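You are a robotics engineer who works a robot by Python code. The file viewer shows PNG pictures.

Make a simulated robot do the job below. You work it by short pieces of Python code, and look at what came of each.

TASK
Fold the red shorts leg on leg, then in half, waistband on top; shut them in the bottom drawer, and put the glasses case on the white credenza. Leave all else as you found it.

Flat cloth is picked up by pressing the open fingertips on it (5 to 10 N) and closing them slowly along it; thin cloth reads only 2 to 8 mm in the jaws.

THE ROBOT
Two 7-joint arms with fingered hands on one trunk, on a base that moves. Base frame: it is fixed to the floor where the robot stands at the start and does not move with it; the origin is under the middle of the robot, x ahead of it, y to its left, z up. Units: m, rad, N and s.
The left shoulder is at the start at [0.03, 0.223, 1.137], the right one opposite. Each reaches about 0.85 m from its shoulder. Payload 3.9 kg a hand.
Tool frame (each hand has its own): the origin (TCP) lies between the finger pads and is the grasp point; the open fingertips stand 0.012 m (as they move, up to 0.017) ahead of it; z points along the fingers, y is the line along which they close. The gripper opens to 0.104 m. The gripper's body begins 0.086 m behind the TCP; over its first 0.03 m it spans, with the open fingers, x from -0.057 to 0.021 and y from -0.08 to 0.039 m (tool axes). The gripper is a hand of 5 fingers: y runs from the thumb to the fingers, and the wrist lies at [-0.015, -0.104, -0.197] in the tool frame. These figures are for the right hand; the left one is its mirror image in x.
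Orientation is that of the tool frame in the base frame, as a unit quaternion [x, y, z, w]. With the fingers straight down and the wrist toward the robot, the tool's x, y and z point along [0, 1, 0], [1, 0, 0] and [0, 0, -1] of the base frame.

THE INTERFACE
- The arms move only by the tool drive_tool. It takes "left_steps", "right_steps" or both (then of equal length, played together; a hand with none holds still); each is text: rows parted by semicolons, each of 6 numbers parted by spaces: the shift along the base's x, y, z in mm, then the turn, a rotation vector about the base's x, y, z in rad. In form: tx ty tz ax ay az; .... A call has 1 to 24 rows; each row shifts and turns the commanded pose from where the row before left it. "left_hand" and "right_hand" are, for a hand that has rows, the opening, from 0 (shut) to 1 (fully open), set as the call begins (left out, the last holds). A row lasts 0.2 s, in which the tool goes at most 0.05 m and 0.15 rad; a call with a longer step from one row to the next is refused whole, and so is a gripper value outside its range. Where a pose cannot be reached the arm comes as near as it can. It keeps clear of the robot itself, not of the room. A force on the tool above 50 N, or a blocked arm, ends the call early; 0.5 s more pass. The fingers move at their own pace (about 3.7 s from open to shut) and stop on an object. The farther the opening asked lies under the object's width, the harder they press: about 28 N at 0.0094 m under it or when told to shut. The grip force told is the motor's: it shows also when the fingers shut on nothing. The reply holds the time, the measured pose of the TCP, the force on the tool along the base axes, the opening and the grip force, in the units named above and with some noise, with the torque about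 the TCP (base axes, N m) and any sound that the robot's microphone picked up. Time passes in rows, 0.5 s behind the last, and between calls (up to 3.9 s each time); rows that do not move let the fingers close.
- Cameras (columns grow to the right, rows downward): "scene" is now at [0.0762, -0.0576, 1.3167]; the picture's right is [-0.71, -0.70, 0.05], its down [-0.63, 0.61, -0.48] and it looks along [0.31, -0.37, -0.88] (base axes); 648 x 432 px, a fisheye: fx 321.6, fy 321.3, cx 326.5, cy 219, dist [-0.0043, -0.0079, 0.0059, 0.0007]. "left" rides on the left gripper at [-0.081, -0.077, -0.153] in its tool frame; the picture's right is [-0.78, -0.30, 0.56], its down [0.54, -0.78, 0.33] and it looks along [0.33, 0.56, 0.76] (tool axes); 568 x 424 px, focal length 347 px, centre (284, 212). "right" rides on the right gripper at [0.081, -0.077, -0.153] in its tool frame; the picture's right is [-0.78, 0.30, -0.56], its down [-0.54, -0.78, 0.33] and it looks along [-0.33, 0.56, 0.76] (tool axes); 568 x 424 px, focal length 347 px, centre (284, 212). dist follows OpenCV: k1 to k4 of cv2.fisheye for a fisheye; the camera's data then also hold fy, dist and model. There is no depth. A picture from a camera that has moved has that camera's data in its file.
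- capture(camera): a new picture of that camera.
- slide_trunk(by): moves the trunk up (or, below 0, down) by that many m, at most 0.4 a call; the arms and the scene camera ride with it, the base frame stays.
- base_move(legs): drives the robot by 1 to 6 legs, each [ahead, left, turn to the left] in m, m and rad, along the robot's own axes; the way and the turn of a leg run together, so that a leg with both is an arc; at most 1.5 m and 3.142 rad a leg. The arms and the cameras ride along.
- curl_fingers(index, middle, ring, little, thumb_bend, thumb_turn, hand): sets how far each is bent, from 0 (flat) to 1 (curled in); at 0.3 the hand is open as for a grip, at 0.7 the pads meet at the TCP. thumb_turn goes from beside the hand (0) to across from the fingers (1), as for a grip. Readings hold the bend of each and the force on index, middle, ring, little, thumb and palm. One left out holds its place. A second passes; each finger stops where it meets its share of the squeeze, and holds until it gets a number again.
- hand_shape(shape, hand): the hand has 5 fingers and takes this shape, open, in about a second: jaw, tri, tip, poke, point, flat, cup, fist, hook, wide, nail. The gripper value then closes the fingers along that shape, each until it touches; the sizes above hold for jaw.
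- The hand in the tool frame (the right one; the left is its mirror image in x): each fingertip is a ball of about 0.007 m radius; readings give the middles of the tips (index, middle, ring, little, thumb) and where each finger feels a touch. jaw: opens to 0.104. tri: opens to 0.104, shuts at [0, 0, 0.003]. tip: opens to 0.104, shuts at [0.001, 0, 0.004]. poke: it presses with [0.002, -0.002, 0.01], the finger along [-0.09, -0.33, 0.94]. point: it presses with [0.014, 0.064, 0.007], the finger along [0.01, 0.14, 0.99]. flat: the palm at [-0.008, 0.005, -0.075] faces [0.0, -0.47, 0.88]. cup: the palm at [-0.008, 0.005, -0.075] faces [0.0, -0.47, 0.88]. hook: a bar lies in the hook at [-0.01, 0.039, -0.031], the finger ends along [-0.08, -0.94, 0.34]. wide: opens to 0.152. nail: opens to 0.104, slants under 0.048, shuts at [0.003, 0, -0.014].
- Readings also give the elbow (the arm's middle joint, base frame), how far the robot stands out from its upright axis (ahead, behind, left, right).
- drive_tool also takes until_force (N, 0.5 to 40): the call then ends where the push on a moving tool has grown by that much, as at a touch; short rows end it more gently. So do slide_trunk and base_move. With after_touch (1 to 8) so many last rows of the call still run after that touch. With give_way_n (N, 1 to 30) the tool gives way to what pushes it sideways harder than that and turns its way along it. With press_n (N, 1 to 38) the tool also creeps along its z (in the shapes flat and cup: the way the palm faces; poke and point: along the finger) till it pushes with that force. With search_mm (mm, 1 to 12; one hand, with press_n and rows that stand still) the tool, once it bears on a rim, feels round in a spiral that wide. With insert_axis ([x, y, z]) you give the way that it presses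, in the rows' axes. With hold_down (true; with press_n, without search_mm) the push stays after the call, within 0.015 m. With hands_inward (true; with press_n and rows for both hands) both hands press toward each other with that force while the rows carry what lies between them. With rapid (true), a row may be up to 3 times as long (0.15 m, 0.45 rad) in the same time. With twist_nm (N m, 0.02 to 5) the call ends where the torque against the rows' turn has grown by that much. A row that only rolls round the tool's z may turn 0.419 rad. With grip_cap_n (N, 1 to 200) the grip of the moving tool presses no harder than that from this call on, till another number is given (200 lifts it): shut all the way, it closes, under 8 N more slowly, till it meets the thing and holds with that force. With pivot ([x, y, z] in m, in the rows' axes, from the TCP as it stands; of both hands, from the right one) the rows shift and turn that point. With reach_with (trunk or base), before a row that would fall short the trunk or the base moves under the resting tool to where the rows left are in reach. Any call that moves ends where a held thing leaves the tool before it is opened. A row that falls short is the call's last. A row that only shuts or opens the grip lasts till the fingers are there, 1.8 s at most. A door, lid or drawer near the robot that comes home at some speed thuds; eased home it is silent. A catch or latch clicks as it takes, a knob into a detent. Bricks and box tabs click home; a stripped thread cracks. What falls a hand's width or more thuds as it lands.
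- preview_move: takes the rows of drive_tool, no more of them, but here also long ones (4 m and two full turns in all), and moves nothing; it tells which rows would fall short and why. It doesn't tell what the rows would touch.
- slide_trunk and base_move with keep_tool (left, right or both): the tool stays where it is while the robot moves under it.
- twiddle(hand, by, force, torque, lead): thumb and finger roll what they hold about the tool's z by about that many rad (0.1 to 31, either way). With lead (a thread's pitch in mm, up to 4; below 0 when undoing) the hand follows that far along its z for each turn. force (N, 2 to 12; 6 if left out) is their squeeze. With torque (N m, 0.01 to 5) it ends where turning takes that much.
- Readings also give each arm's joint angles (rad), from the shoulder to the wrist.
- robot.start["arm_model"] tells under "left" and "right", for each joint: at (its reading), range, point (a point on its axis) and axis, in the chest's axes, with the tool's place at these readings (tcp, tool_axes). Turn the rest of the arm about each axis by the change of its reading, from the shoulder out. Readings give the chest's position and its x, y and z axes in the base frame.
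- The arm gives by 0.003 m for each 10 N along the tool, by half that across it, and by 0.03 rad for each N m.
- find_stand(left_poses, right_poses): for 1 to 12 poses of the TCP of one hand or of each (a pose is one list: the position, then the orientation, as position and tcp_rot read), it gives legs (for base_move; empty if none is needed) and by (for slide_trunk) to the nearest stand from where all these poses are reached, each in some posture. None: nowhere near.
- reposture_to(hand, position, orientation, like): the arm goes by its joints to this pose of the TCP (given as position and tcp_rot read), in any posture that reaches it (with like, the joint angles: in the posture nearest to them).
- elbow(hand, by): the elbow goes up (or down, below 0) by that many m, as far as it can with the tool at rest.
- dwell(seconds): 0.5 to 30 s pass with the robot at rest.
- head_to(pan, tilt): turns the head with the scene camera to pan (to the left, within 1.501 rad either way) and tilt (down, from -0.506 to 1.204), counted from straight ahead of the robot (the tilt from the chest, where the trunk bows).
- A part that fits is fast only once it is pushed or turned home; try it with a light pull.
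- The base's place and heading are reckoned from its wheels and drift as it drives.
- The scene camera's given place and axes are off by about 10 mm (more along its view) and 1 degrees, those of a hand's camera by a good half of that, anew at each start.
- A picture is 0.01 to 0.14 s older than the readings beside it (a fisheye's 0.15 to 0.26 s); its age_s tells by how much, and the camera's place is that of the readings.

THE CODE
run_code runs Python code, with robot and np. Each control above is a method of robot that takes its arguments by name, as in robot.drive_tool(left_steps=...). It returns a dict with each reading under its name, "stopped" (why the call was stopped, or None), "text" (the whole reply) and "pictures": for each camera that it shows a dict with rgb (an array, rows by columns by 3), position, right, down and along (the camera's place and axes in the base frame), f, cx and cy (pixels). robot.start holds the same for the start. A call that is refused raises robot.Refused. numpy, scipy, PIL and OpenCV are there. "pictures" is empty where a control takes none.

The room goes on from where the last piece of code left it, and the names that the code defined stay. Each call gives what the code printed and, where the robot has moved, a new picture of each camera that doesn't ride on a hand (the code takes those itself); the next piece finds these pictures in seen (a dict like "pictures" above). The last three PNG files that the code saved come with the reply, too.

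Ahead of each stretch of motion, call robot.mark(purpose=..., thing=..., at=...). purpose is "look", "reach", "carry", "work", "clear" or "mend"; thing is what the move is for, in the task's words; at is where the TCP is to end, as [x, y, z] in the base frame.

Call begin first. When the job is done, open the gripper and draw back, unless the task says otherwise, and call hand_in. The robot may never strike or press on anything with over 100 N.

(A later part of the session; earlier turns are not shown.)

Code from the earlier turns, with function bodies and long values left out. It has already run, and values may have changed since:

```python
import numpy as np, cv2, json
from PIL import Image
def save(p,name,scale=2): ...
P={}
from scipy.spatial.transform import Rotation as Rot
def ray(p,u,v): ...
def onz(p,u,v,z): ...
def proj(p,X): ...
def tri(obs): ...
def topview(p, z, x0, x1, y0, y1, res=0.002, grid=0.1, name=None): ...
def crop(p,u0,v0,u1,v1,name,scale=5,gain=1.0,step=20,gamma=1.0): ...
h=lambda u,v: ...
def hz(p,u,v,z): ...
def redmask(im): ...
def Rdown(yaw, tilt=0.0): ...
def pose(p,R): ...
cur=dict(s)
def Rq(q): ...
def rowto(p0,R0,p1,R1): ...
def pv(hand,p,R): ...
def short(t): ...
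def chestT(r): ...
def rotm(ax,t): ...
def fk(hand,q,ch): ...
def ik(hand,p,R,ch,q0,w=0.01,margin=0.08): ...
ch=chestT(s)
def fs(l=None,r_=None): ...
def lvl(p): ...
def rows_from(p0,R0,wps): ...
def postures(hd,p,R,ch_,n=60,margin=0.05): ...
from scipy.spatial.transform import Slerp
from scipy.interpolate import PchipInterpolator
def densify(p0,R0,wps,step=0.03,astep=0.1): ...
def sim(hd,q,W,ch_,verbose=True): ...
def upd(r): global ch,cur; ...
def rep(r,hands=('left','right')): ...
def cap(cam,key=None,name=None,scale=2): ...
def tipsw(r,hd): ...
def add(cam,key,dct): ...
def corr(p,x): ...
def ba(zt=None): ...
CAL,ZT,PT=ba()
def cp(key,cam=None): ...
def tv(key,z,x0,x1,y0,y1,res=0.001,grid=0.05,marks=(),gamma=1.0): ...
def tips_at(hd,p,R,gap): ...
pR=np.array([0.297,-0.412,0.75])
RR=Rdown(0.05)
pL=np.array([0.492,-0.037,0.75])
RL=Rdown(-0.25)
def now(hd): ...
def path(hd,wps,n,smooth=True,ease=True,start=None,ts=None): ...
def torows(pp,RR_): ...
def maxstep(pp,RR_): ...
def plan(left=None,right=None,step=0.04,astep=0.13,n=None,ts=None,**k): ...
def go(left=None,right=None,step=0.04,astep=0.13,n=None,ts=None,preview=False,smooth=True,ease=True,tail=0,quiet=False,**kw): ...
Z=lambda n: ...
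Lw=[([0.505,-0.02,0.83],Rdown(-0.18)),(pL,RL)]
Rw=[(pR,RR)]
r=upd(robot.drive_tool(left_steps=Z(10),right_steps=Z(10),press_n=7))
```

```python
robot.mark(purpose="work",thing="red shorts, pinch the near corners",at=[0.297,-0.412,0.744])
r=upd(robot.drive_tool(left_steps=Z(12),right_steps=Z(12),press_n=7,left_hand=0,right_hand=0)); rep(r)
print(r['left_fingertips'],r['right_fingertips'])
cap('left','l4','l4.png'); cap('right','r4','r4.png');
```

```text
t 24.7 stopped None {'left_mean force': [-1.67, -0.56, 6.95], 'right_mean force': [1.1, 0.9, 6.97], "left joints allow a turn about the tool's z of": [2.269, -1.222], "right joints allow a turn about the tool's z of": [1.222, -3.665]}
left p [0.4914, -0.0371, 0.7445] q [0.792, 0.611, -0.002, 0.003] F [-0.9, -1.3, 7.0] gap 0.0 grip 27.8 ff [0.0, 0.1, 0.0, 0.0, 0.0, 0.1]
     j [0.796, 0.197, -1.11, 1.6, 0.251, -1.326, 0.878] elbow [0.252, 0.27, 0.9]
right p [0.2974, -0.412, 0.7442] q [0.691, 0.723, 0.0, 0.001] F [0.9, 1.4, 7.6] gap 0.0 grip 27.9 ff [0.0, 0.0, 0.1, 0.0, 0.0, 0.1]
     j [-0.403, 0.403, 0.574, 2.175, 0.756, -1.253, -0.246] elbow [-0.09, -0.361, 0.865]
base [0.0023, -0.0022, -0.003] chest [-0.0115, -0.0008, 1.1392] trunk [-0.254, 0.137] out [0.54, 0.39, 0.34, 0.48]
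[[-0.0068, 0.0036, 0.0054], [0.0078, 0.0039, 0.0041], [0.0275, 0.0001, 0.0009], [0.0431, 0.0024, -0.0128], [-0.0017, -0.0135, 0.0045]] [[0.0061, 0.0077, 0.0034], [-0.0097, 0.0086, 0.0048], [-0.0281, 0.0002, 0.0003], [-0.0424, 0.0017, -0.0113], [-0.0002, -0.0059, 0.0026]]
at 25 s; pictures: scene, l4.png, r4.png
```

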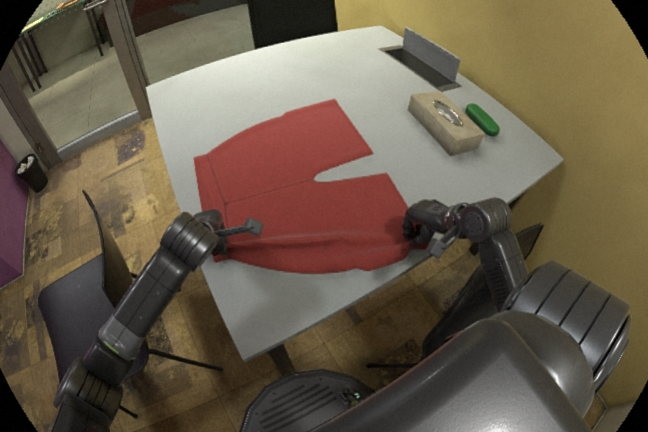

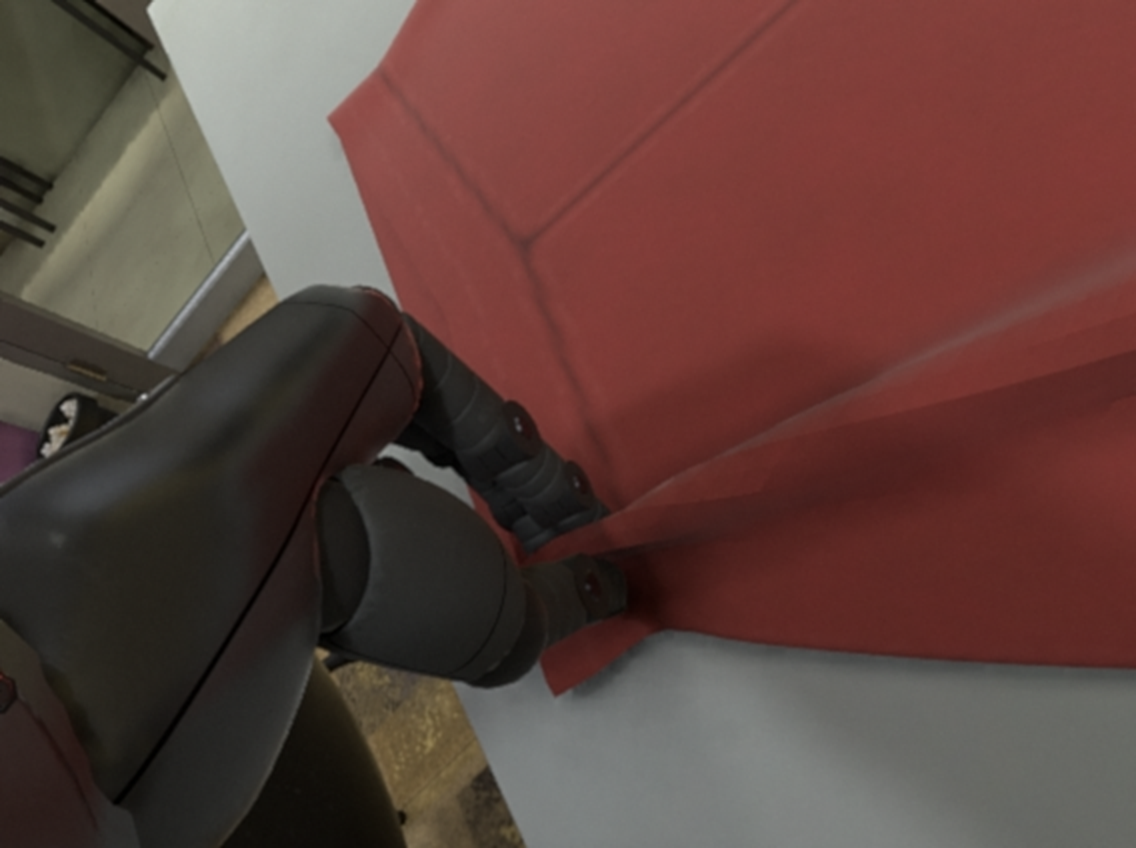

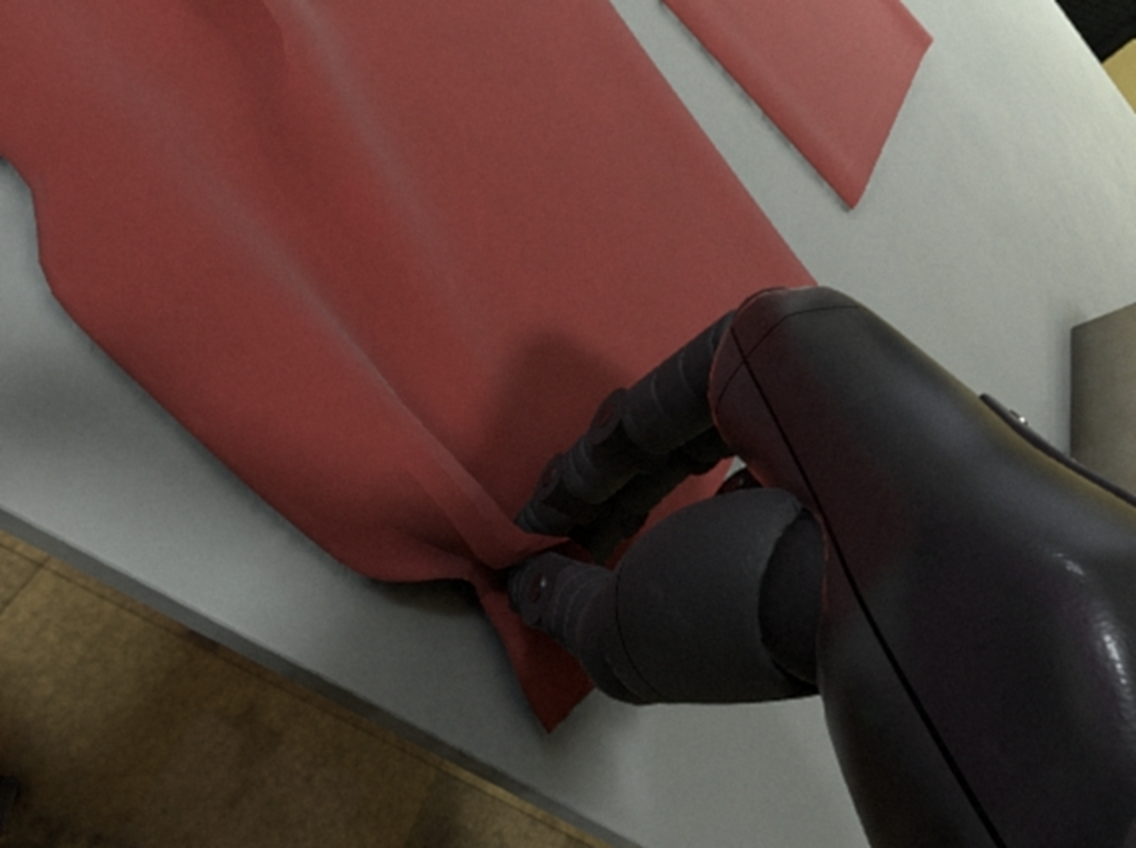

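```python
Lw=[([0.47,-0.037,0.768],Rdown(-0.25,0.08)),([0.382,-0.037,0.795],Rdown(-0.22,0.3))]
Rw=[([0.278,-0.411,0.785],Rdown(0.06,0.15)),([0.19,-0.407,0.845],Rdown(0.1,0.5))]
go(Lw,Rw,ts=[0,0.3,1],step=0.02,preview=True)
L2=Lw+[([0.44,-0.035,0.85],Rdown(-0.25,0.3)),([0.51,-0.05,0.86],Rdown(-0.3,0.2)),([0.57,-0.07,0.81],Rdown(-0.3,0.1)),([0.625,-0.085,0.765],Rdown(-0.3,0))]
R2=Rw+[([0.30,-0.42,0.93],Rdown(0.05,0.55)),([0.41,-0.45,0.96],Rdown(-0.1,0.45)),([0.53,-0.48,0.86],Rdown(-0.3,0.2)),([0.64,-0.505,0.765],Rdown(-0.45,0))]
t=go(L2,R2,ts=np.linspace(0,1,7),preview=True)
if 'every row' in t:
    robot.mark(purpose="work",thing="red shorts, fold leg on leg",at=[0.19,-0.407,0.845])
    r=go(Lw,Rw,ts=[0,0.3,1],step=0.02)
    cap('left','l5','l5.png'); cap('right','r5','r5.png'); cap('scene','s5','s5.png')
```

```text
10 rows: ['every row is in reach']
24 rows: ['every row is in reach']
t 27.1 stopped stopped in row 10 (right hand): the force on the tool passed its limit at 62 N (the readings are from after the stop); the commanded pose is now the measured one {"left joints allow a turn about the tool's z of": [4.538, -0.873], "right joints allow a turn about the tool's z of": [0.349, -3.491], 'stops so far': '1, the hardest at 62 N', 'stopped in row 10 (right hand)': 'the force on the tool passed its limit at 62 N (the readings are from after the stop); the commanded pose is now the measured one'}
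left p [0.4036, -0.037, 0.7891] q [0.776, 0.619, 0.08, 0.096] F [-0.4, -0.9, -0.1] gap 0.0 grip 27.7 ff [0.1, 0.0, 0.0, 0.1, 0.1, 0.1]
     j [0.641, 0.288, -1.243, 2.047, -0.15, -1.513, 1.086] elbow [0.208, 0.298, 0.871]
right p [0.2116, -0.4081, 0.8342] q [0.659, 0.722, 0.155, 0.144] F [0.3, 0.7, -0.4] gap 0.0 grip 27.8 ff [0.0, 0.1, 0.1, 0.1, 0.1, 0.0]
     j [-0.852, 0.133, 0.974, 2.386, 1.47, -0.878, -0.782] elbow [-0.22, -0.283, 0.932]
base [0.0023, -0.0022, -0.003] chest [-0.011, -0.0014, 1.1388] trunk [-0.254, 0.137] out [0.44, 0.39, 0.36, 0.49]
at 28 s; hardest force stop 62 N; pictures: scene, l5.png, r5.png, s5.png
```

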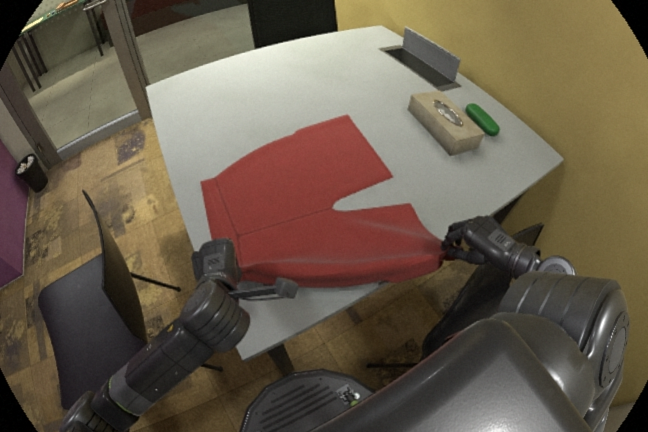

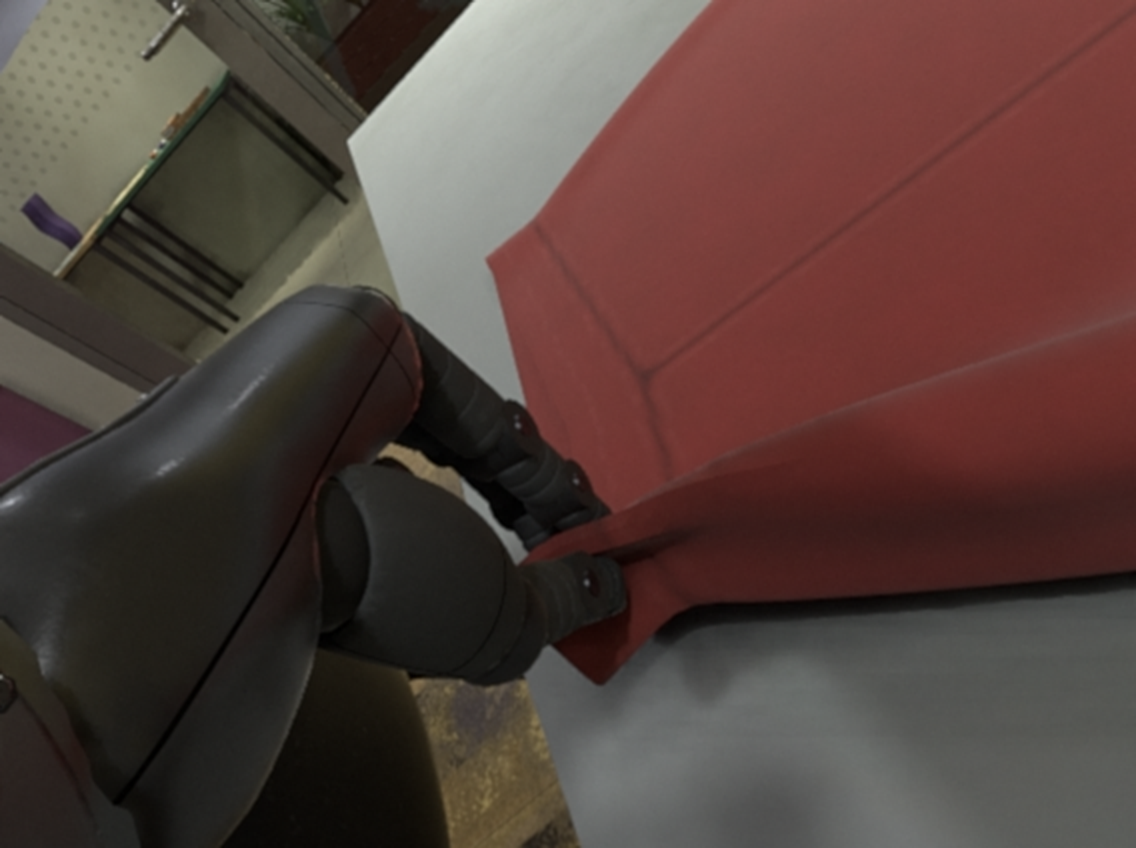

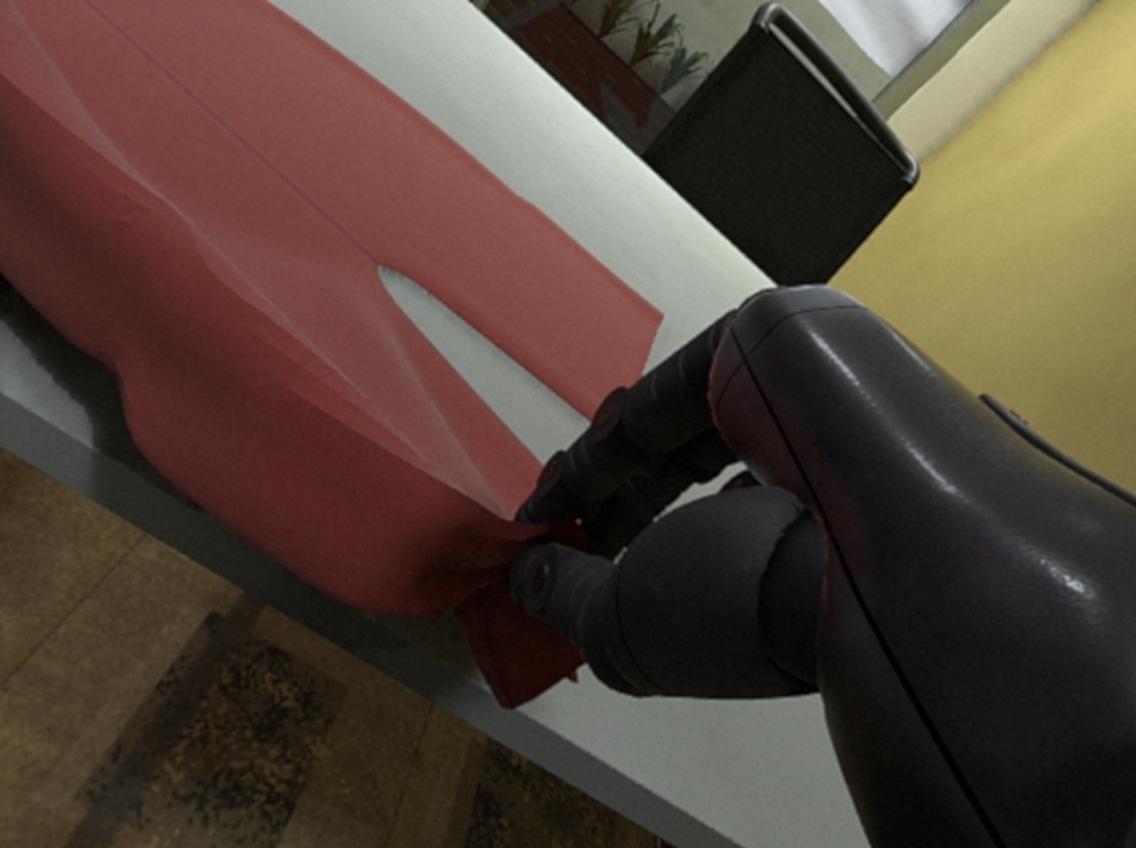

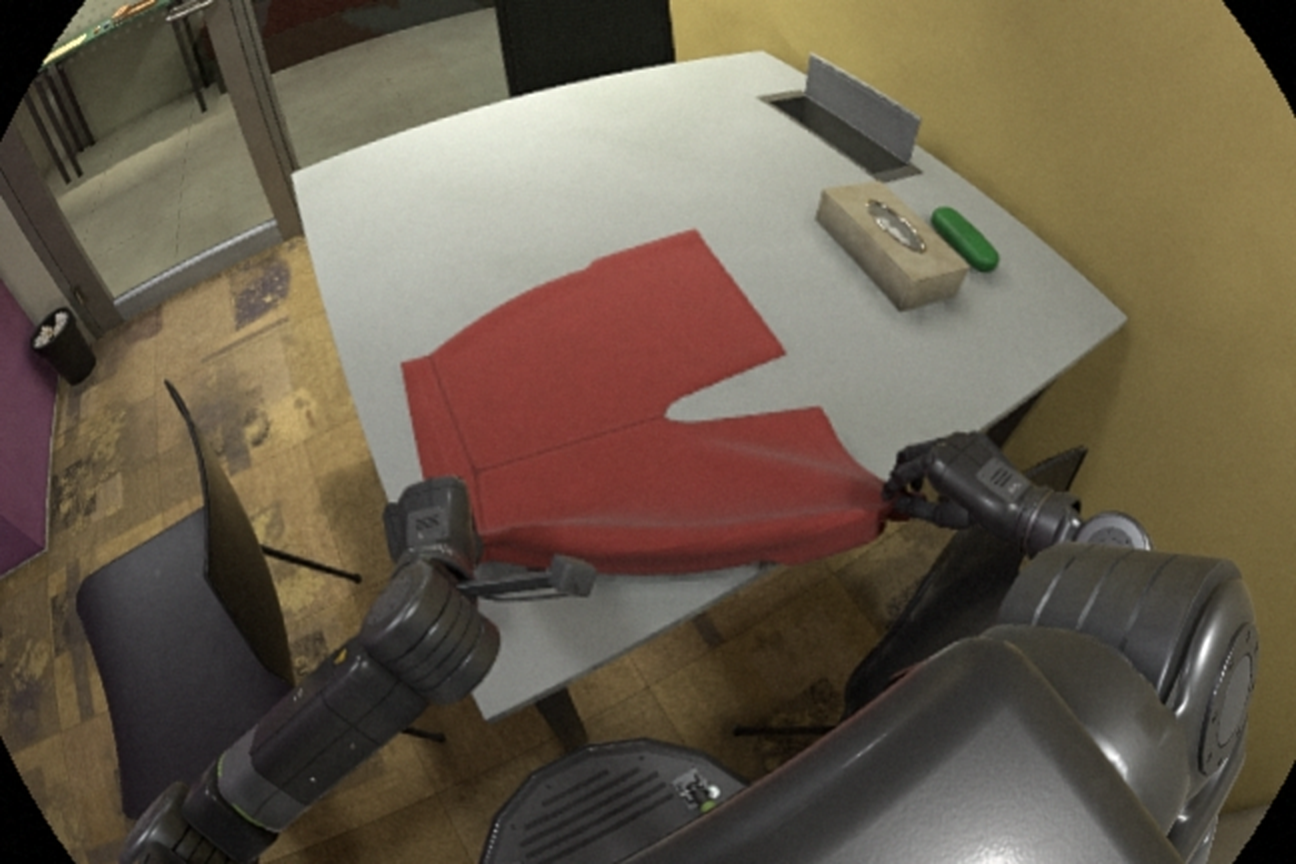

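```python
def segd(p,a,b):
    t=np.clip((p-a)@(b-a)/((b-a)@(b-a)),0,1); return np.linalg.norm(p-(a+t*(b-a))),t
def camclear(hd,q,ch_):
    P_,R_,pts=fk(hd,q,ch_); c=P_+R_@np.array([0.081 if hd=='right' else -0.081,-0.077,-0.153])
    return c,segd(c,pts[3],pts[5]),segd(c,pts[1],pts[3]),pts
q=np.array(cur['right_joint angles'])
print(camclear('right',q,ch))
q2,e,ea,pts=ik('right',np.array([0.195,-0.407,0.843]),Rdown(0.1,0.48),ch,q,margin=0.0); print(q2,camclear('right',q2,ch))
print('left',camclear('left',np.array(cur['left_joint angles']),ch)[:3])
for qq in ([-0.403,0.403,0.574,2.175,0.756,-1.253,-0.246],[-0.332,0.592,0.778,2.353,1.004,-1.566,-0.101]): print(camclear('right',np.array(qq),ch)[:3])
print(cur['text'][-700:])
ZT=0.730
Image.fromarray(tv('s5',0.735,0.15,0.9,-0.7,0.1,res=0.001)).save('top.png')
p5=cp('s5')
for n,uv in dict(FW=(401,364),FH=(696,230),FI=(786,353),CR=(665,415),SE=(477,471),NI=(822,406)).items(): print(n,hz(p5,*uv,0.735))
crop(P['s5'],420,190,648,340,'c1.png',scale=5,gamma=0.55)
```

```text
(array([ 0.071 , -0.3369,  0.9427]), (np.float64(0.10628223342642555), np.float64(0.9173782083895985)), (np.float64(0.20197094880377567), np.float64(0.3341242347425975)), array([[ 0.0286, -0.1522,  1.1369],
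       [ 0.0285, -0.2217,  1.1369],
       [-0.049 , -0.2348,  1.0779],
       [-0.2213, -0.2818,  0.9326],
       [-0.142 , -0.3405,  0.9359],
       [ 0.0364, -0.4362,  0.9722],
       [ 0.0845, -0.4321,  0.9459]]))
[-0.8699  0.066   1.0312  2.3681  1.6282 -0.9031 -0.9306] (array([ 0.0487, -0.3403,  0.9432]), (np.float64(0.10367549675013407), np.float64(0.8869588864213658)), (np.float64(0.19579451915494459), np.float64(0.3563111458851238)), array([[ 0.0286, -0.1522,  1.1369],
       [ 0.0285, -0.2217,  1.1369],
       [-0.0506, -0.2282,  1.0789],
       [-0.2281, -0.2606,  0.9359],
       [-0.155 , -0.327 ,  0.9374],
       [ 0.0136, -0.4402,  0.9697],
       [ 0.063 , -0.4353,  0.946 ]]))
left (array([ 0.2756, -0.0893,  0.9184]), (np.float64(0.10910422470850184), np.float64(1.0)), (np.float64(0.38694725166170985), np.float64(0.728868308839565)))
(array([ 0.2167, -0.3324,  0.8978]), (np.float64(0.10859678116266508), np.float64(0.961872563590963)), (np.float64(0.27149260586129437), np.float64(0.5375345472579272)))
(array([ 0.2056, -0.3398,  1.0156]), (np.float64(0.1078235848662359), np.float64(0.9426421085411856)), (np.float64(0.21709576638384492), np.float64(0.34599771928300543)))
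52, 0.133, 0.974, 2.386, 1.47, -0.878, -0.782]
right_elbow: [-0.22, -0.283, 0.932]
left joints allow a turn about the tool's z of: [4.538, -0.873]
right joints allow a turn about the tool's z of: [0.349, -3.491]
trunk travel left (down, up): [-0.254, 0.137]
robot x, y, heading: [0.0023, -0.0022, -0.003]
stands out: [0.44, 0.39, 0.36, 0.49]
chest position: [-0.011, -0.0014, 1.1388]
chest axes: [[0.9977, 0.0001, -0.0683], [0.0, 1.0, 0.0012], [0.0683, -0.0012, 0.9977]]
head pan, tilt: [-0.55, 0.901]
stops so far: 1, the hardest at 62 N
stopped in row 10 (right hand): the force on the tool passed its limit at 62 N (the readings are from after the stop); the commanded pose is now the measured one
FW [ 0.7094 -0.0481  0.735 ]
FH [ 0.7528 -0.535   0.735 ]
FI [ 0.477  -0.4949  0.735 ]
CR [ 0.4677 -0.304   0.735 ]
SE [ 0.5048 -0.0792  0.735 ]
NI [ 0.3851 -0.4809  0.735 ]
at 28 s; pictures: top.png, c1.png
```

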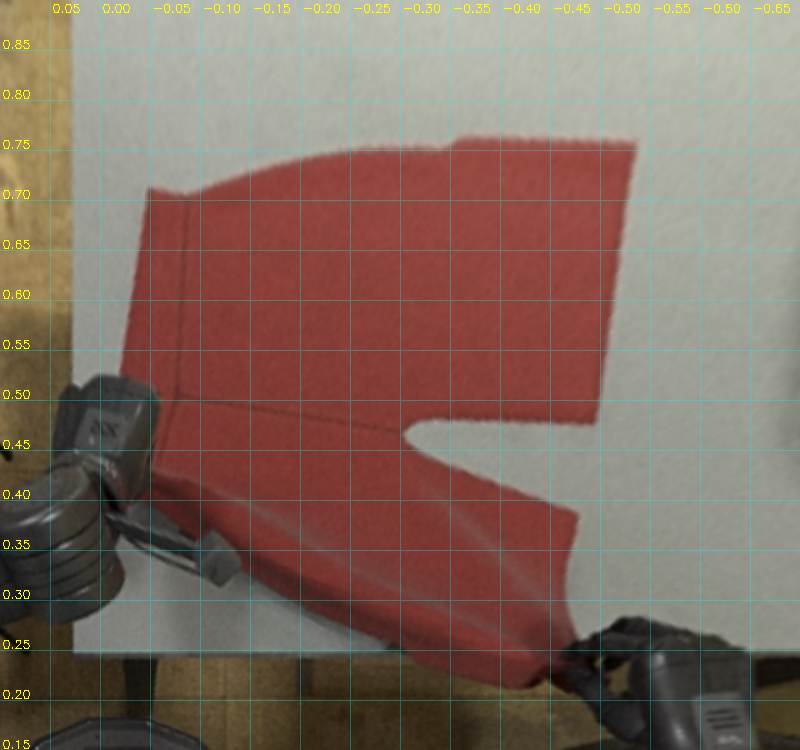

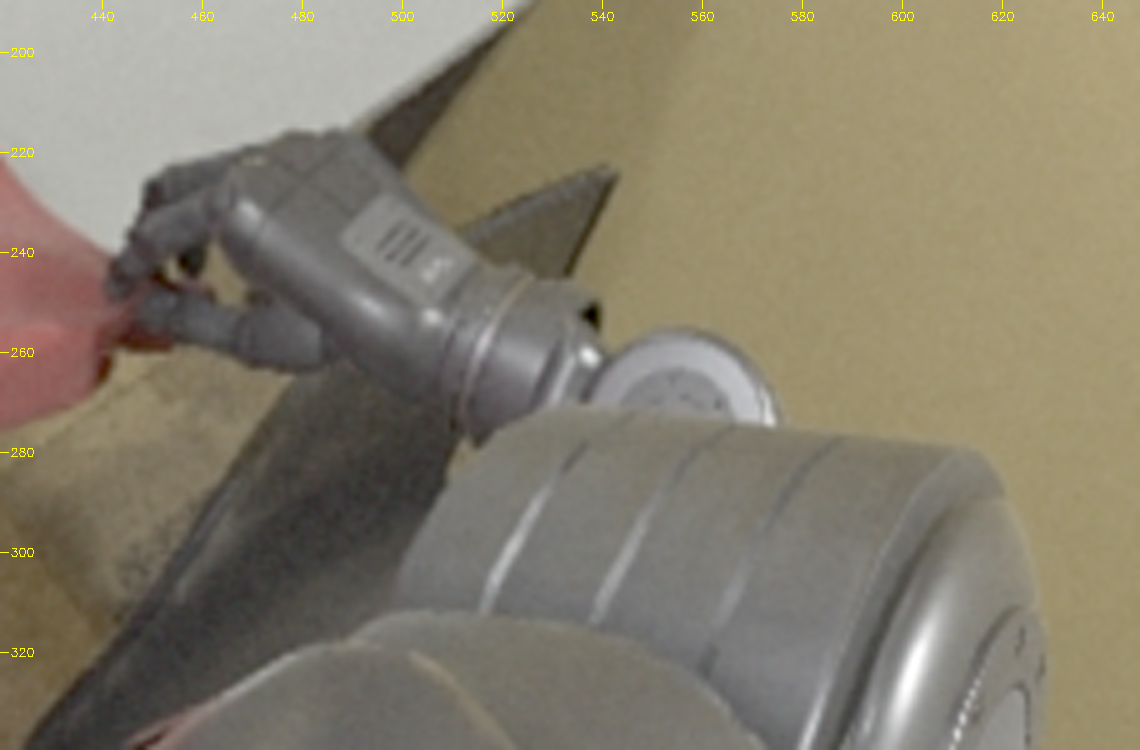

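```python
def arc(p0,p1,hgt,zc,R0,R1,n=8,tilt=None):
    # half ellipse from p0 (already raised) to p1 ; centre height zc
    W=[]
    return W
cL=np.array([0.512,-0.053]); cR=np.array([0.446,-0.441])
tL=np.array([0.631,-0.070]); tR=np.array([0.685,-0.478])
Lw=[];Rw=[]
for th,yl,tl,yr,tr in [(50,-0.24,0.28,0.05,0.45),(72,-0.25,0.25,-0.03,0.48),(95,-0.27,0.2,-0.12,0.42),(118,-0.28,0.13,-0.25,0.3),(140,-0.3,0.06,-0.35,0.17),(158,-0.3,0.0,-0.42,0.08),(175,-0.3,0.0,-0.45,0.04)]:
    a_=np.radians(th); k=-np.cos(a_)
    Lw.append((np.r_[cL+(tL-cL)*k,0.753+0.098*np.sin(a_)],Rdown(yl,tl)))
    Rw.append((np.r_[cR+(tR-cR)*k,0.745+0.205*np.sin(a_)],Rdown(yr,tr)))
    print(Lw[-1][0],Rw[-1][0],np.linalg.norm(Lw[-1][0]-Rw[-1][0]))
print(sim('right',np.array(cur['right_joint angles']),Rw,ch)[1:]); print(sim('left',np.array(cur['left_joint angles']),Lw,ch)[1:])
TS=np.array([25,50,72,95,118,140,158,175.]); TS=(TS-25)/150
go(Lw,Rw,ts=TS,preview=True);
```

```text
[ 0.4355 -0.0421  0.8281] [ 0.2924 -0.4172  0.902 ] 0.40827904235559176
[ 0.4752 -0.0477  0.8462] [ 0.3721 -0.4296  0.94  ] 0.40645254176622814
[ 0.5224 -0.0545  0.8506] [ 0.4668 -0.4442  0.9492] 0.4058387357670725
[ 0.5679 -0.061   0.8395] [ 0.5582 -0.4584  0.926 ] 0.4068042958366698
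[ 0.6032 -0.066   0.816 ] [ 0.6291 -0.4693  0.8768] 0.40869776230375854
[ 0.6223 -0.0688  0.7897] [ 0.6676 -0.4753  0.8218] 0.4103117455229352
[ 0.6305 -0.0699  0.7615] [ 0.6841 -0.4779  0.7629] 0.4114250265299847
    [ 0.292 -0.417  0.902] [-0.63  0.41  0.97  2.43  1.19 -0.99 -0.28] 0.0 0.0 elbow [-0.15 -0.37  0.9 ]
    [ 0.372 -0.43   0.94 ] [-0.34  0.62  0.79  2.36  0.93 -1.09  0.03] 0.0 0.0 elbow [-0.06 -0.42  0.89]
    [ 0.467 -0.444  0.949] [ 0.05  0.8   0.42  2.12  0.71 -1.18  0.25] 0.0 0.0 elbow [ 0.04 -0.46  0.91]
    [ 0.558 -0.458  0.926] [ 0.48  0.76  0.06  1.76  0.51 -1.26  0.31] 0.0 0.0 elbow [ 0.14 -0.45  0.93]
    [ 0.629 -0.469  0.877] [ 0.76  0.62 -0.12  1.33  0.38 -1.21  0.29] 0.0 0.0 elbow [ 0.21 -0.41  0.94]
    [ 0.668 -0.475  0.822] [ 0.93  0.52 -0.19  0.93  0.3  -1.08  0.28] 0.0 0.0 elbow [ 0.26 -0.38  0.96]
    [ 0.684 -0.478  0.763] [ 1.05  0.44 -0.22  0.54  0.27 -0.86  0.25] 0.0 0.0 elbow [ 0.29 -0.36  0.99]
(np.float64(4.980502457406252e-06), np.float64(0.8943264576989862))
    [ 0.436 -0.042  0.828] [ 0.73  0.26 -1.18  2.02 -0.06 -1.52  1.03] 0.0 0.0 elbow [0.23 0.29 0.89]
    [ 0.475 -0.048  0.846] [ 0.82  0.22 -1.11  1.91  0.06 -1.49  0.96] 0.0 0.0 elbow [0.26 0.28 0.91]
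    [ 0.522 -0.054  0.851] [ 0.91  0.17 -1.06  1.72  0.19 -1.41  0.88] 0.0 0.0 elbow [0.28 0.26 0.93]
    [ 0.568 -0.061  0.84 ] [ 0.98  0.1  -1.03  1.47  0.29 -1.31  0.78] 0.0 0.0 elbow [0.29 0.24 0.94]
    [ 0.603 -0.066  0.816] [ 1.04  0.02 -1.01  1.2   0.38 -1.2   0.67] 0.0 0.0 elbow [0.31 0.21 0.96]
    [ 0.622 -0.069  0.79 ] [ 1.08 -0.06 -1.01  0.97  0.44 -1.11  0.58] 0.0 0.0 elbow [0.31 0.19 0.97]
    [ 0.631 -0.07   0.762] [ 1.07 -0.1  -1.01  0.84  0.43 -1.01  0.56] 0.0 0.0 elbow [0.31 0.18 0.97]
(np.float64(2.271165541989671e-06), np.float64(0.8789691910115254))
21 rows: ['every row is in reach']
at 28 s; pictures: scene
```

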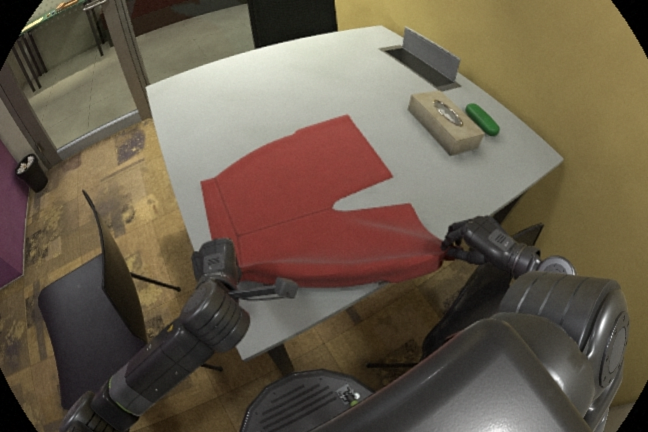

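```python
robot.mark(purpose="work",thing="red shorts, fold leg on leg",at=list(map(float,Rw[-1][0])))
r=go(Lw[:5],Rw[:5],ts=TS[:6]/TS[5],step=0.033)
cap('left','l6','l6.png'); cap('right','r6','r6.png'); cap('scene','s6','s6.png');
```

```text
t 33.7 stopped stopped in row 20 (right hand): the force on the tool passed its limit at 69 N (the readings are from after the stop); the commanded pose is now the measured one {"left joints allow a turn about the tool's z of": [1.396, -1.047], "right joints allow a turn about the tool's z of": [1.745, -1.396], 'stops so far': '2, the hardest at 69 N', 'stopped in row 20 (right hand)': 'the force on the tool passed its limit at 69 N (the readings are from after the stop); the commanded pose is now the measured one'}
left p [0.6044, -0.0665, 0.8146] q [0.805, 0.593, 0.015, 0.028] F [-0.3, -0.8, -0.4] gap 0.0 grip 27.8 ff [0.0, 0.0, 0.0, 0.1, 0.0, 0.1]
     j [1.031, 0.031, -1.007, 1.225, 0.382, -1.196, 0.67] elbow [0.305, 0.217, 0.958]
right p [0.6301, -0.4691, 0.8759] q [0.815, 0.573, 0.049, 0.069] F [-0.2, 0.4, -0.4] gap 0.0 grip 28.2 ff [0.0, 0.0, 0.1, 0.0, 0.0, 0.0]
     j [0.764, 0.681, -0.201, 1.351, 0.428, -1.199, 0.358] elbow [0.21, -0.426, 0.952]
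base [0.0023, -0.0022, -0.003] chest [-0.0076, -0.0024, 1.1389] trunk [-0.254, 0.137] out [0.67, 0.39, 0.29, 0.53]
at 35 s; hardest force stop 69 N; pictures: scene, l6.png, r6.png, s6.png
```

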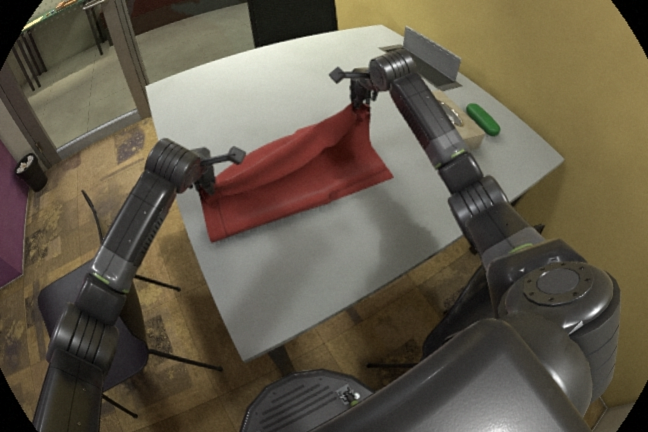

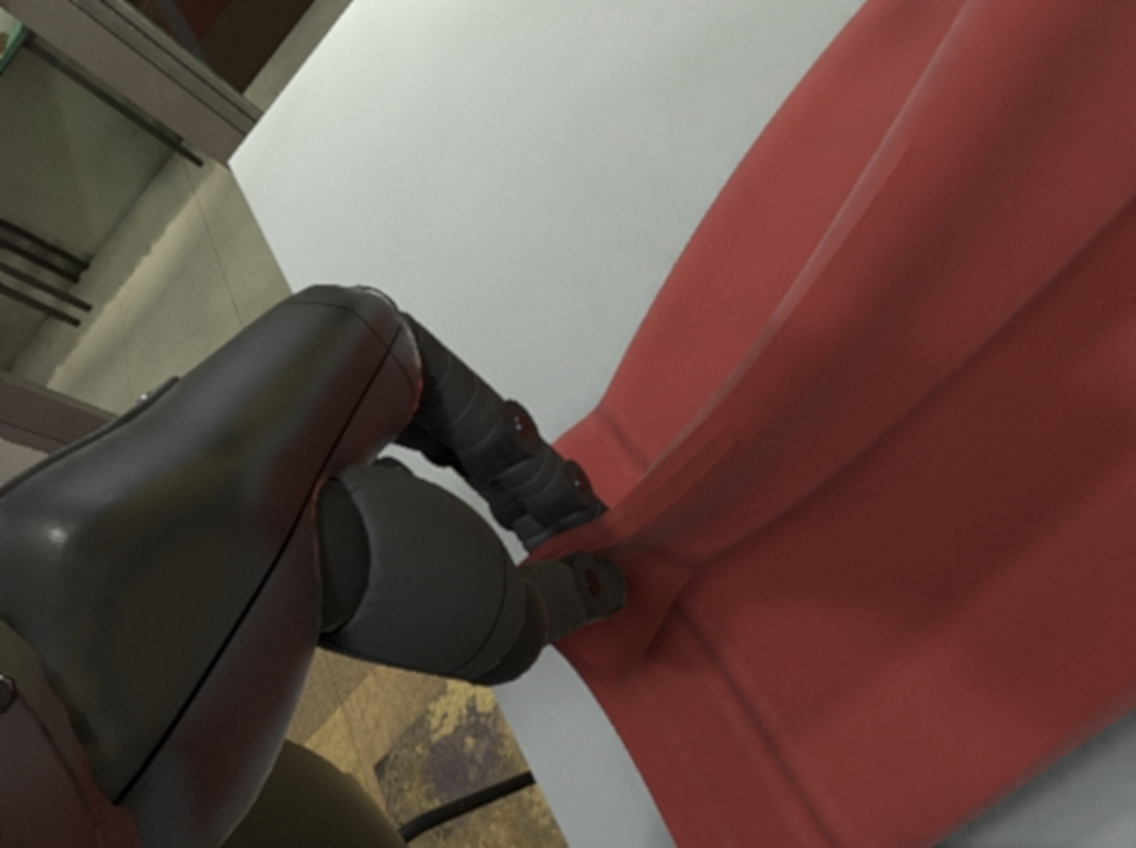

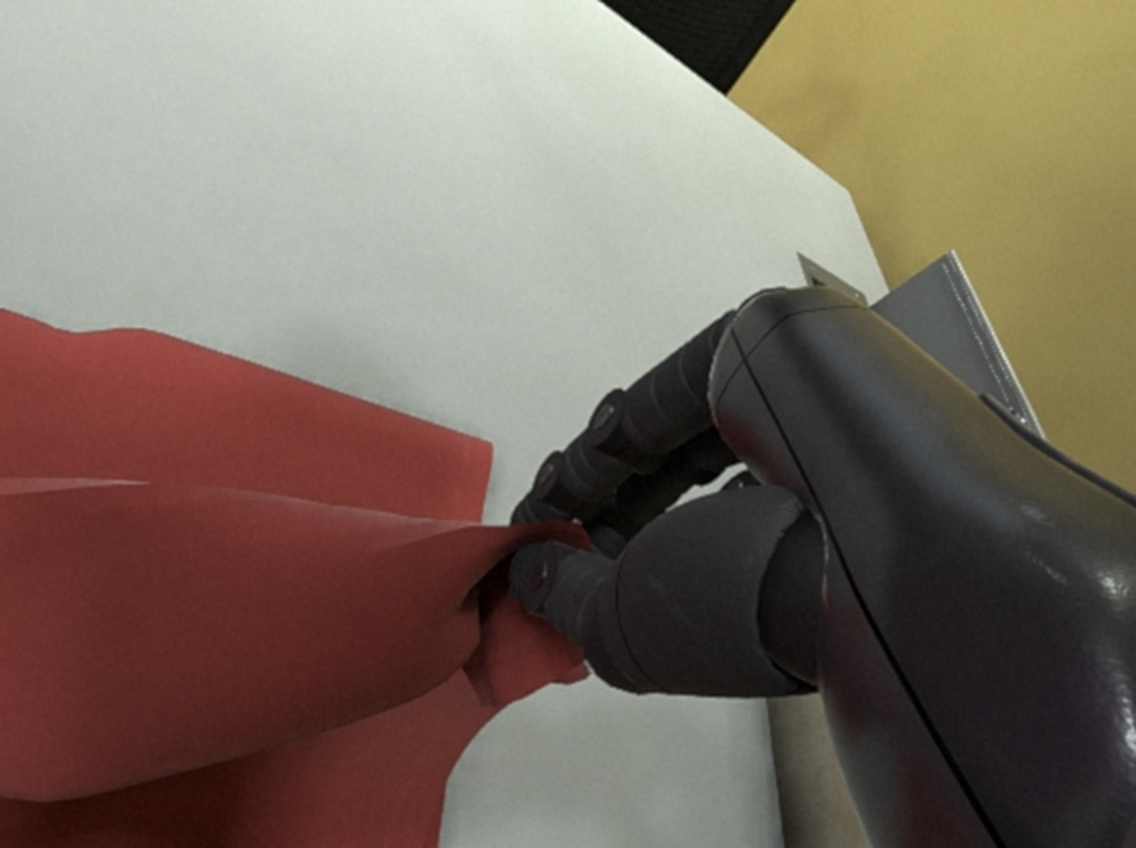

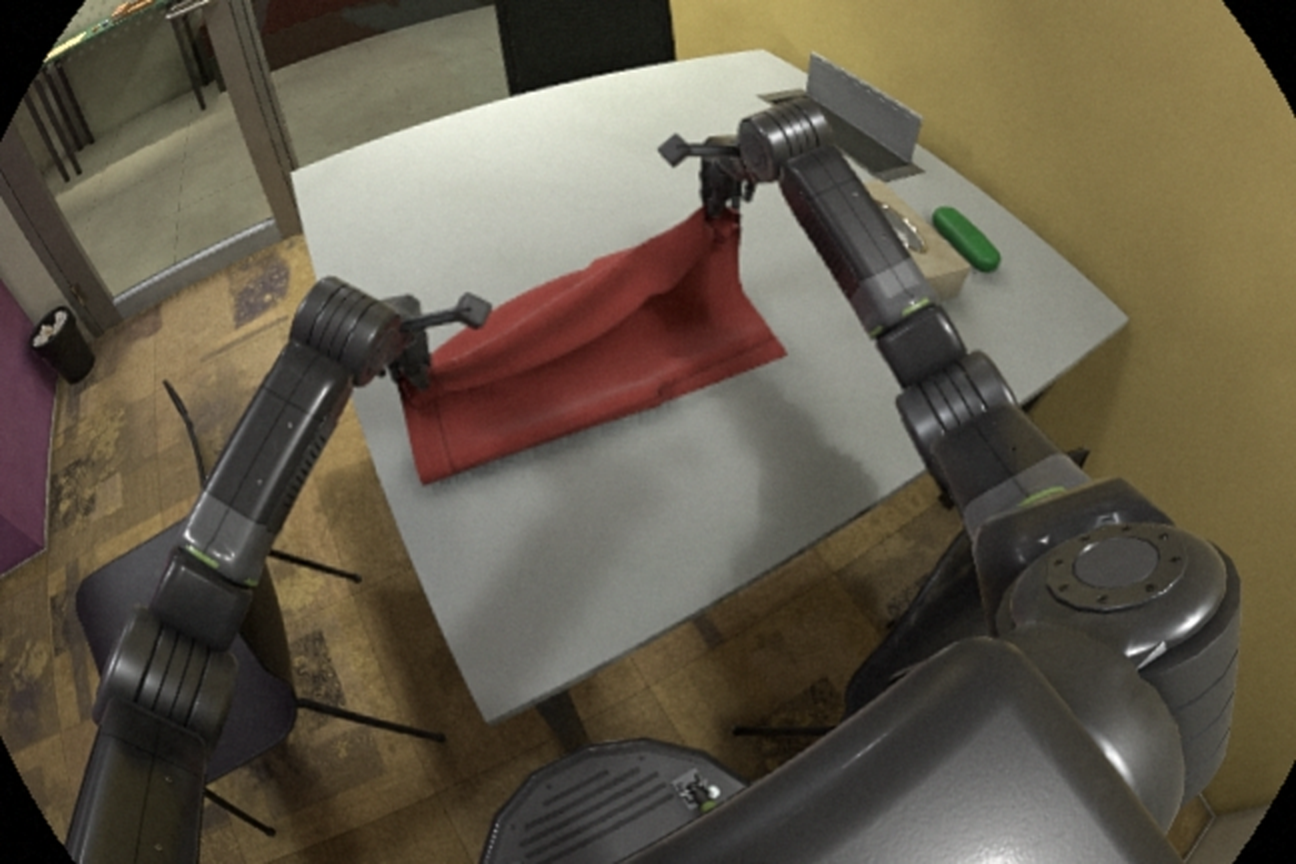

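```python
robot.mark(purpose="work",thing="red shorts, fold leg on leg",at=list(map(float,Rw[-1][0])))
r=go(Lw[5:],Rw[5:],ts=[0,0.5,1],step=0.025,grip_cap_n=10)
cap('left','l7','l7.png'); cap('right','r7','r7.png'); cap('scene','s7','s7.png');
```

```text
t 36.4 stopped None {"left joints allow a turn about the tool's z of": [0.873, -0.698], "right joints allow a turn about the tool's z of": [0.524, -0.349], 'stops so far': '2, the hardest at 69 N'}
left p [0.6305, -0.0699, 0.7623] q [0.804, 0.594, -0.001, -0.001] F [0.1, -0.5, 0.2] gap 0.0 grip 10.1 ff [0.0, 0.1, 0.1, 0.0, 0.0, 0.0]
     j [1.133, -0.045, -1.182, 0.881, 0.553, -0.991, 0.658] elbow [0.319, 0.19, 0.985]
right p [0.6843, -0.4777, 0.7634] q [0.846, 0.532, 0.01, 0.016] F [0.3, 0.8, 0.7] gap 0.0 grip 10.4 ff [0.0, 0.1, 0.1, 0.0, 0.0, 0.0]
     j [1.025, 0.468, -0.3, 0.611, 0.326, -0.887, 0.298] elbow [0.282, -0.366, 0.982]
base [0.0023, -0.0022, -0.003] chest [-0.0071, -0.002, 1.1391] trunk [-0.254, 0.137] out [0.72, 0.39, 0.28, 0.54]
at 37 s; pictures: scene, l7.png, r7.png, s7.png
```

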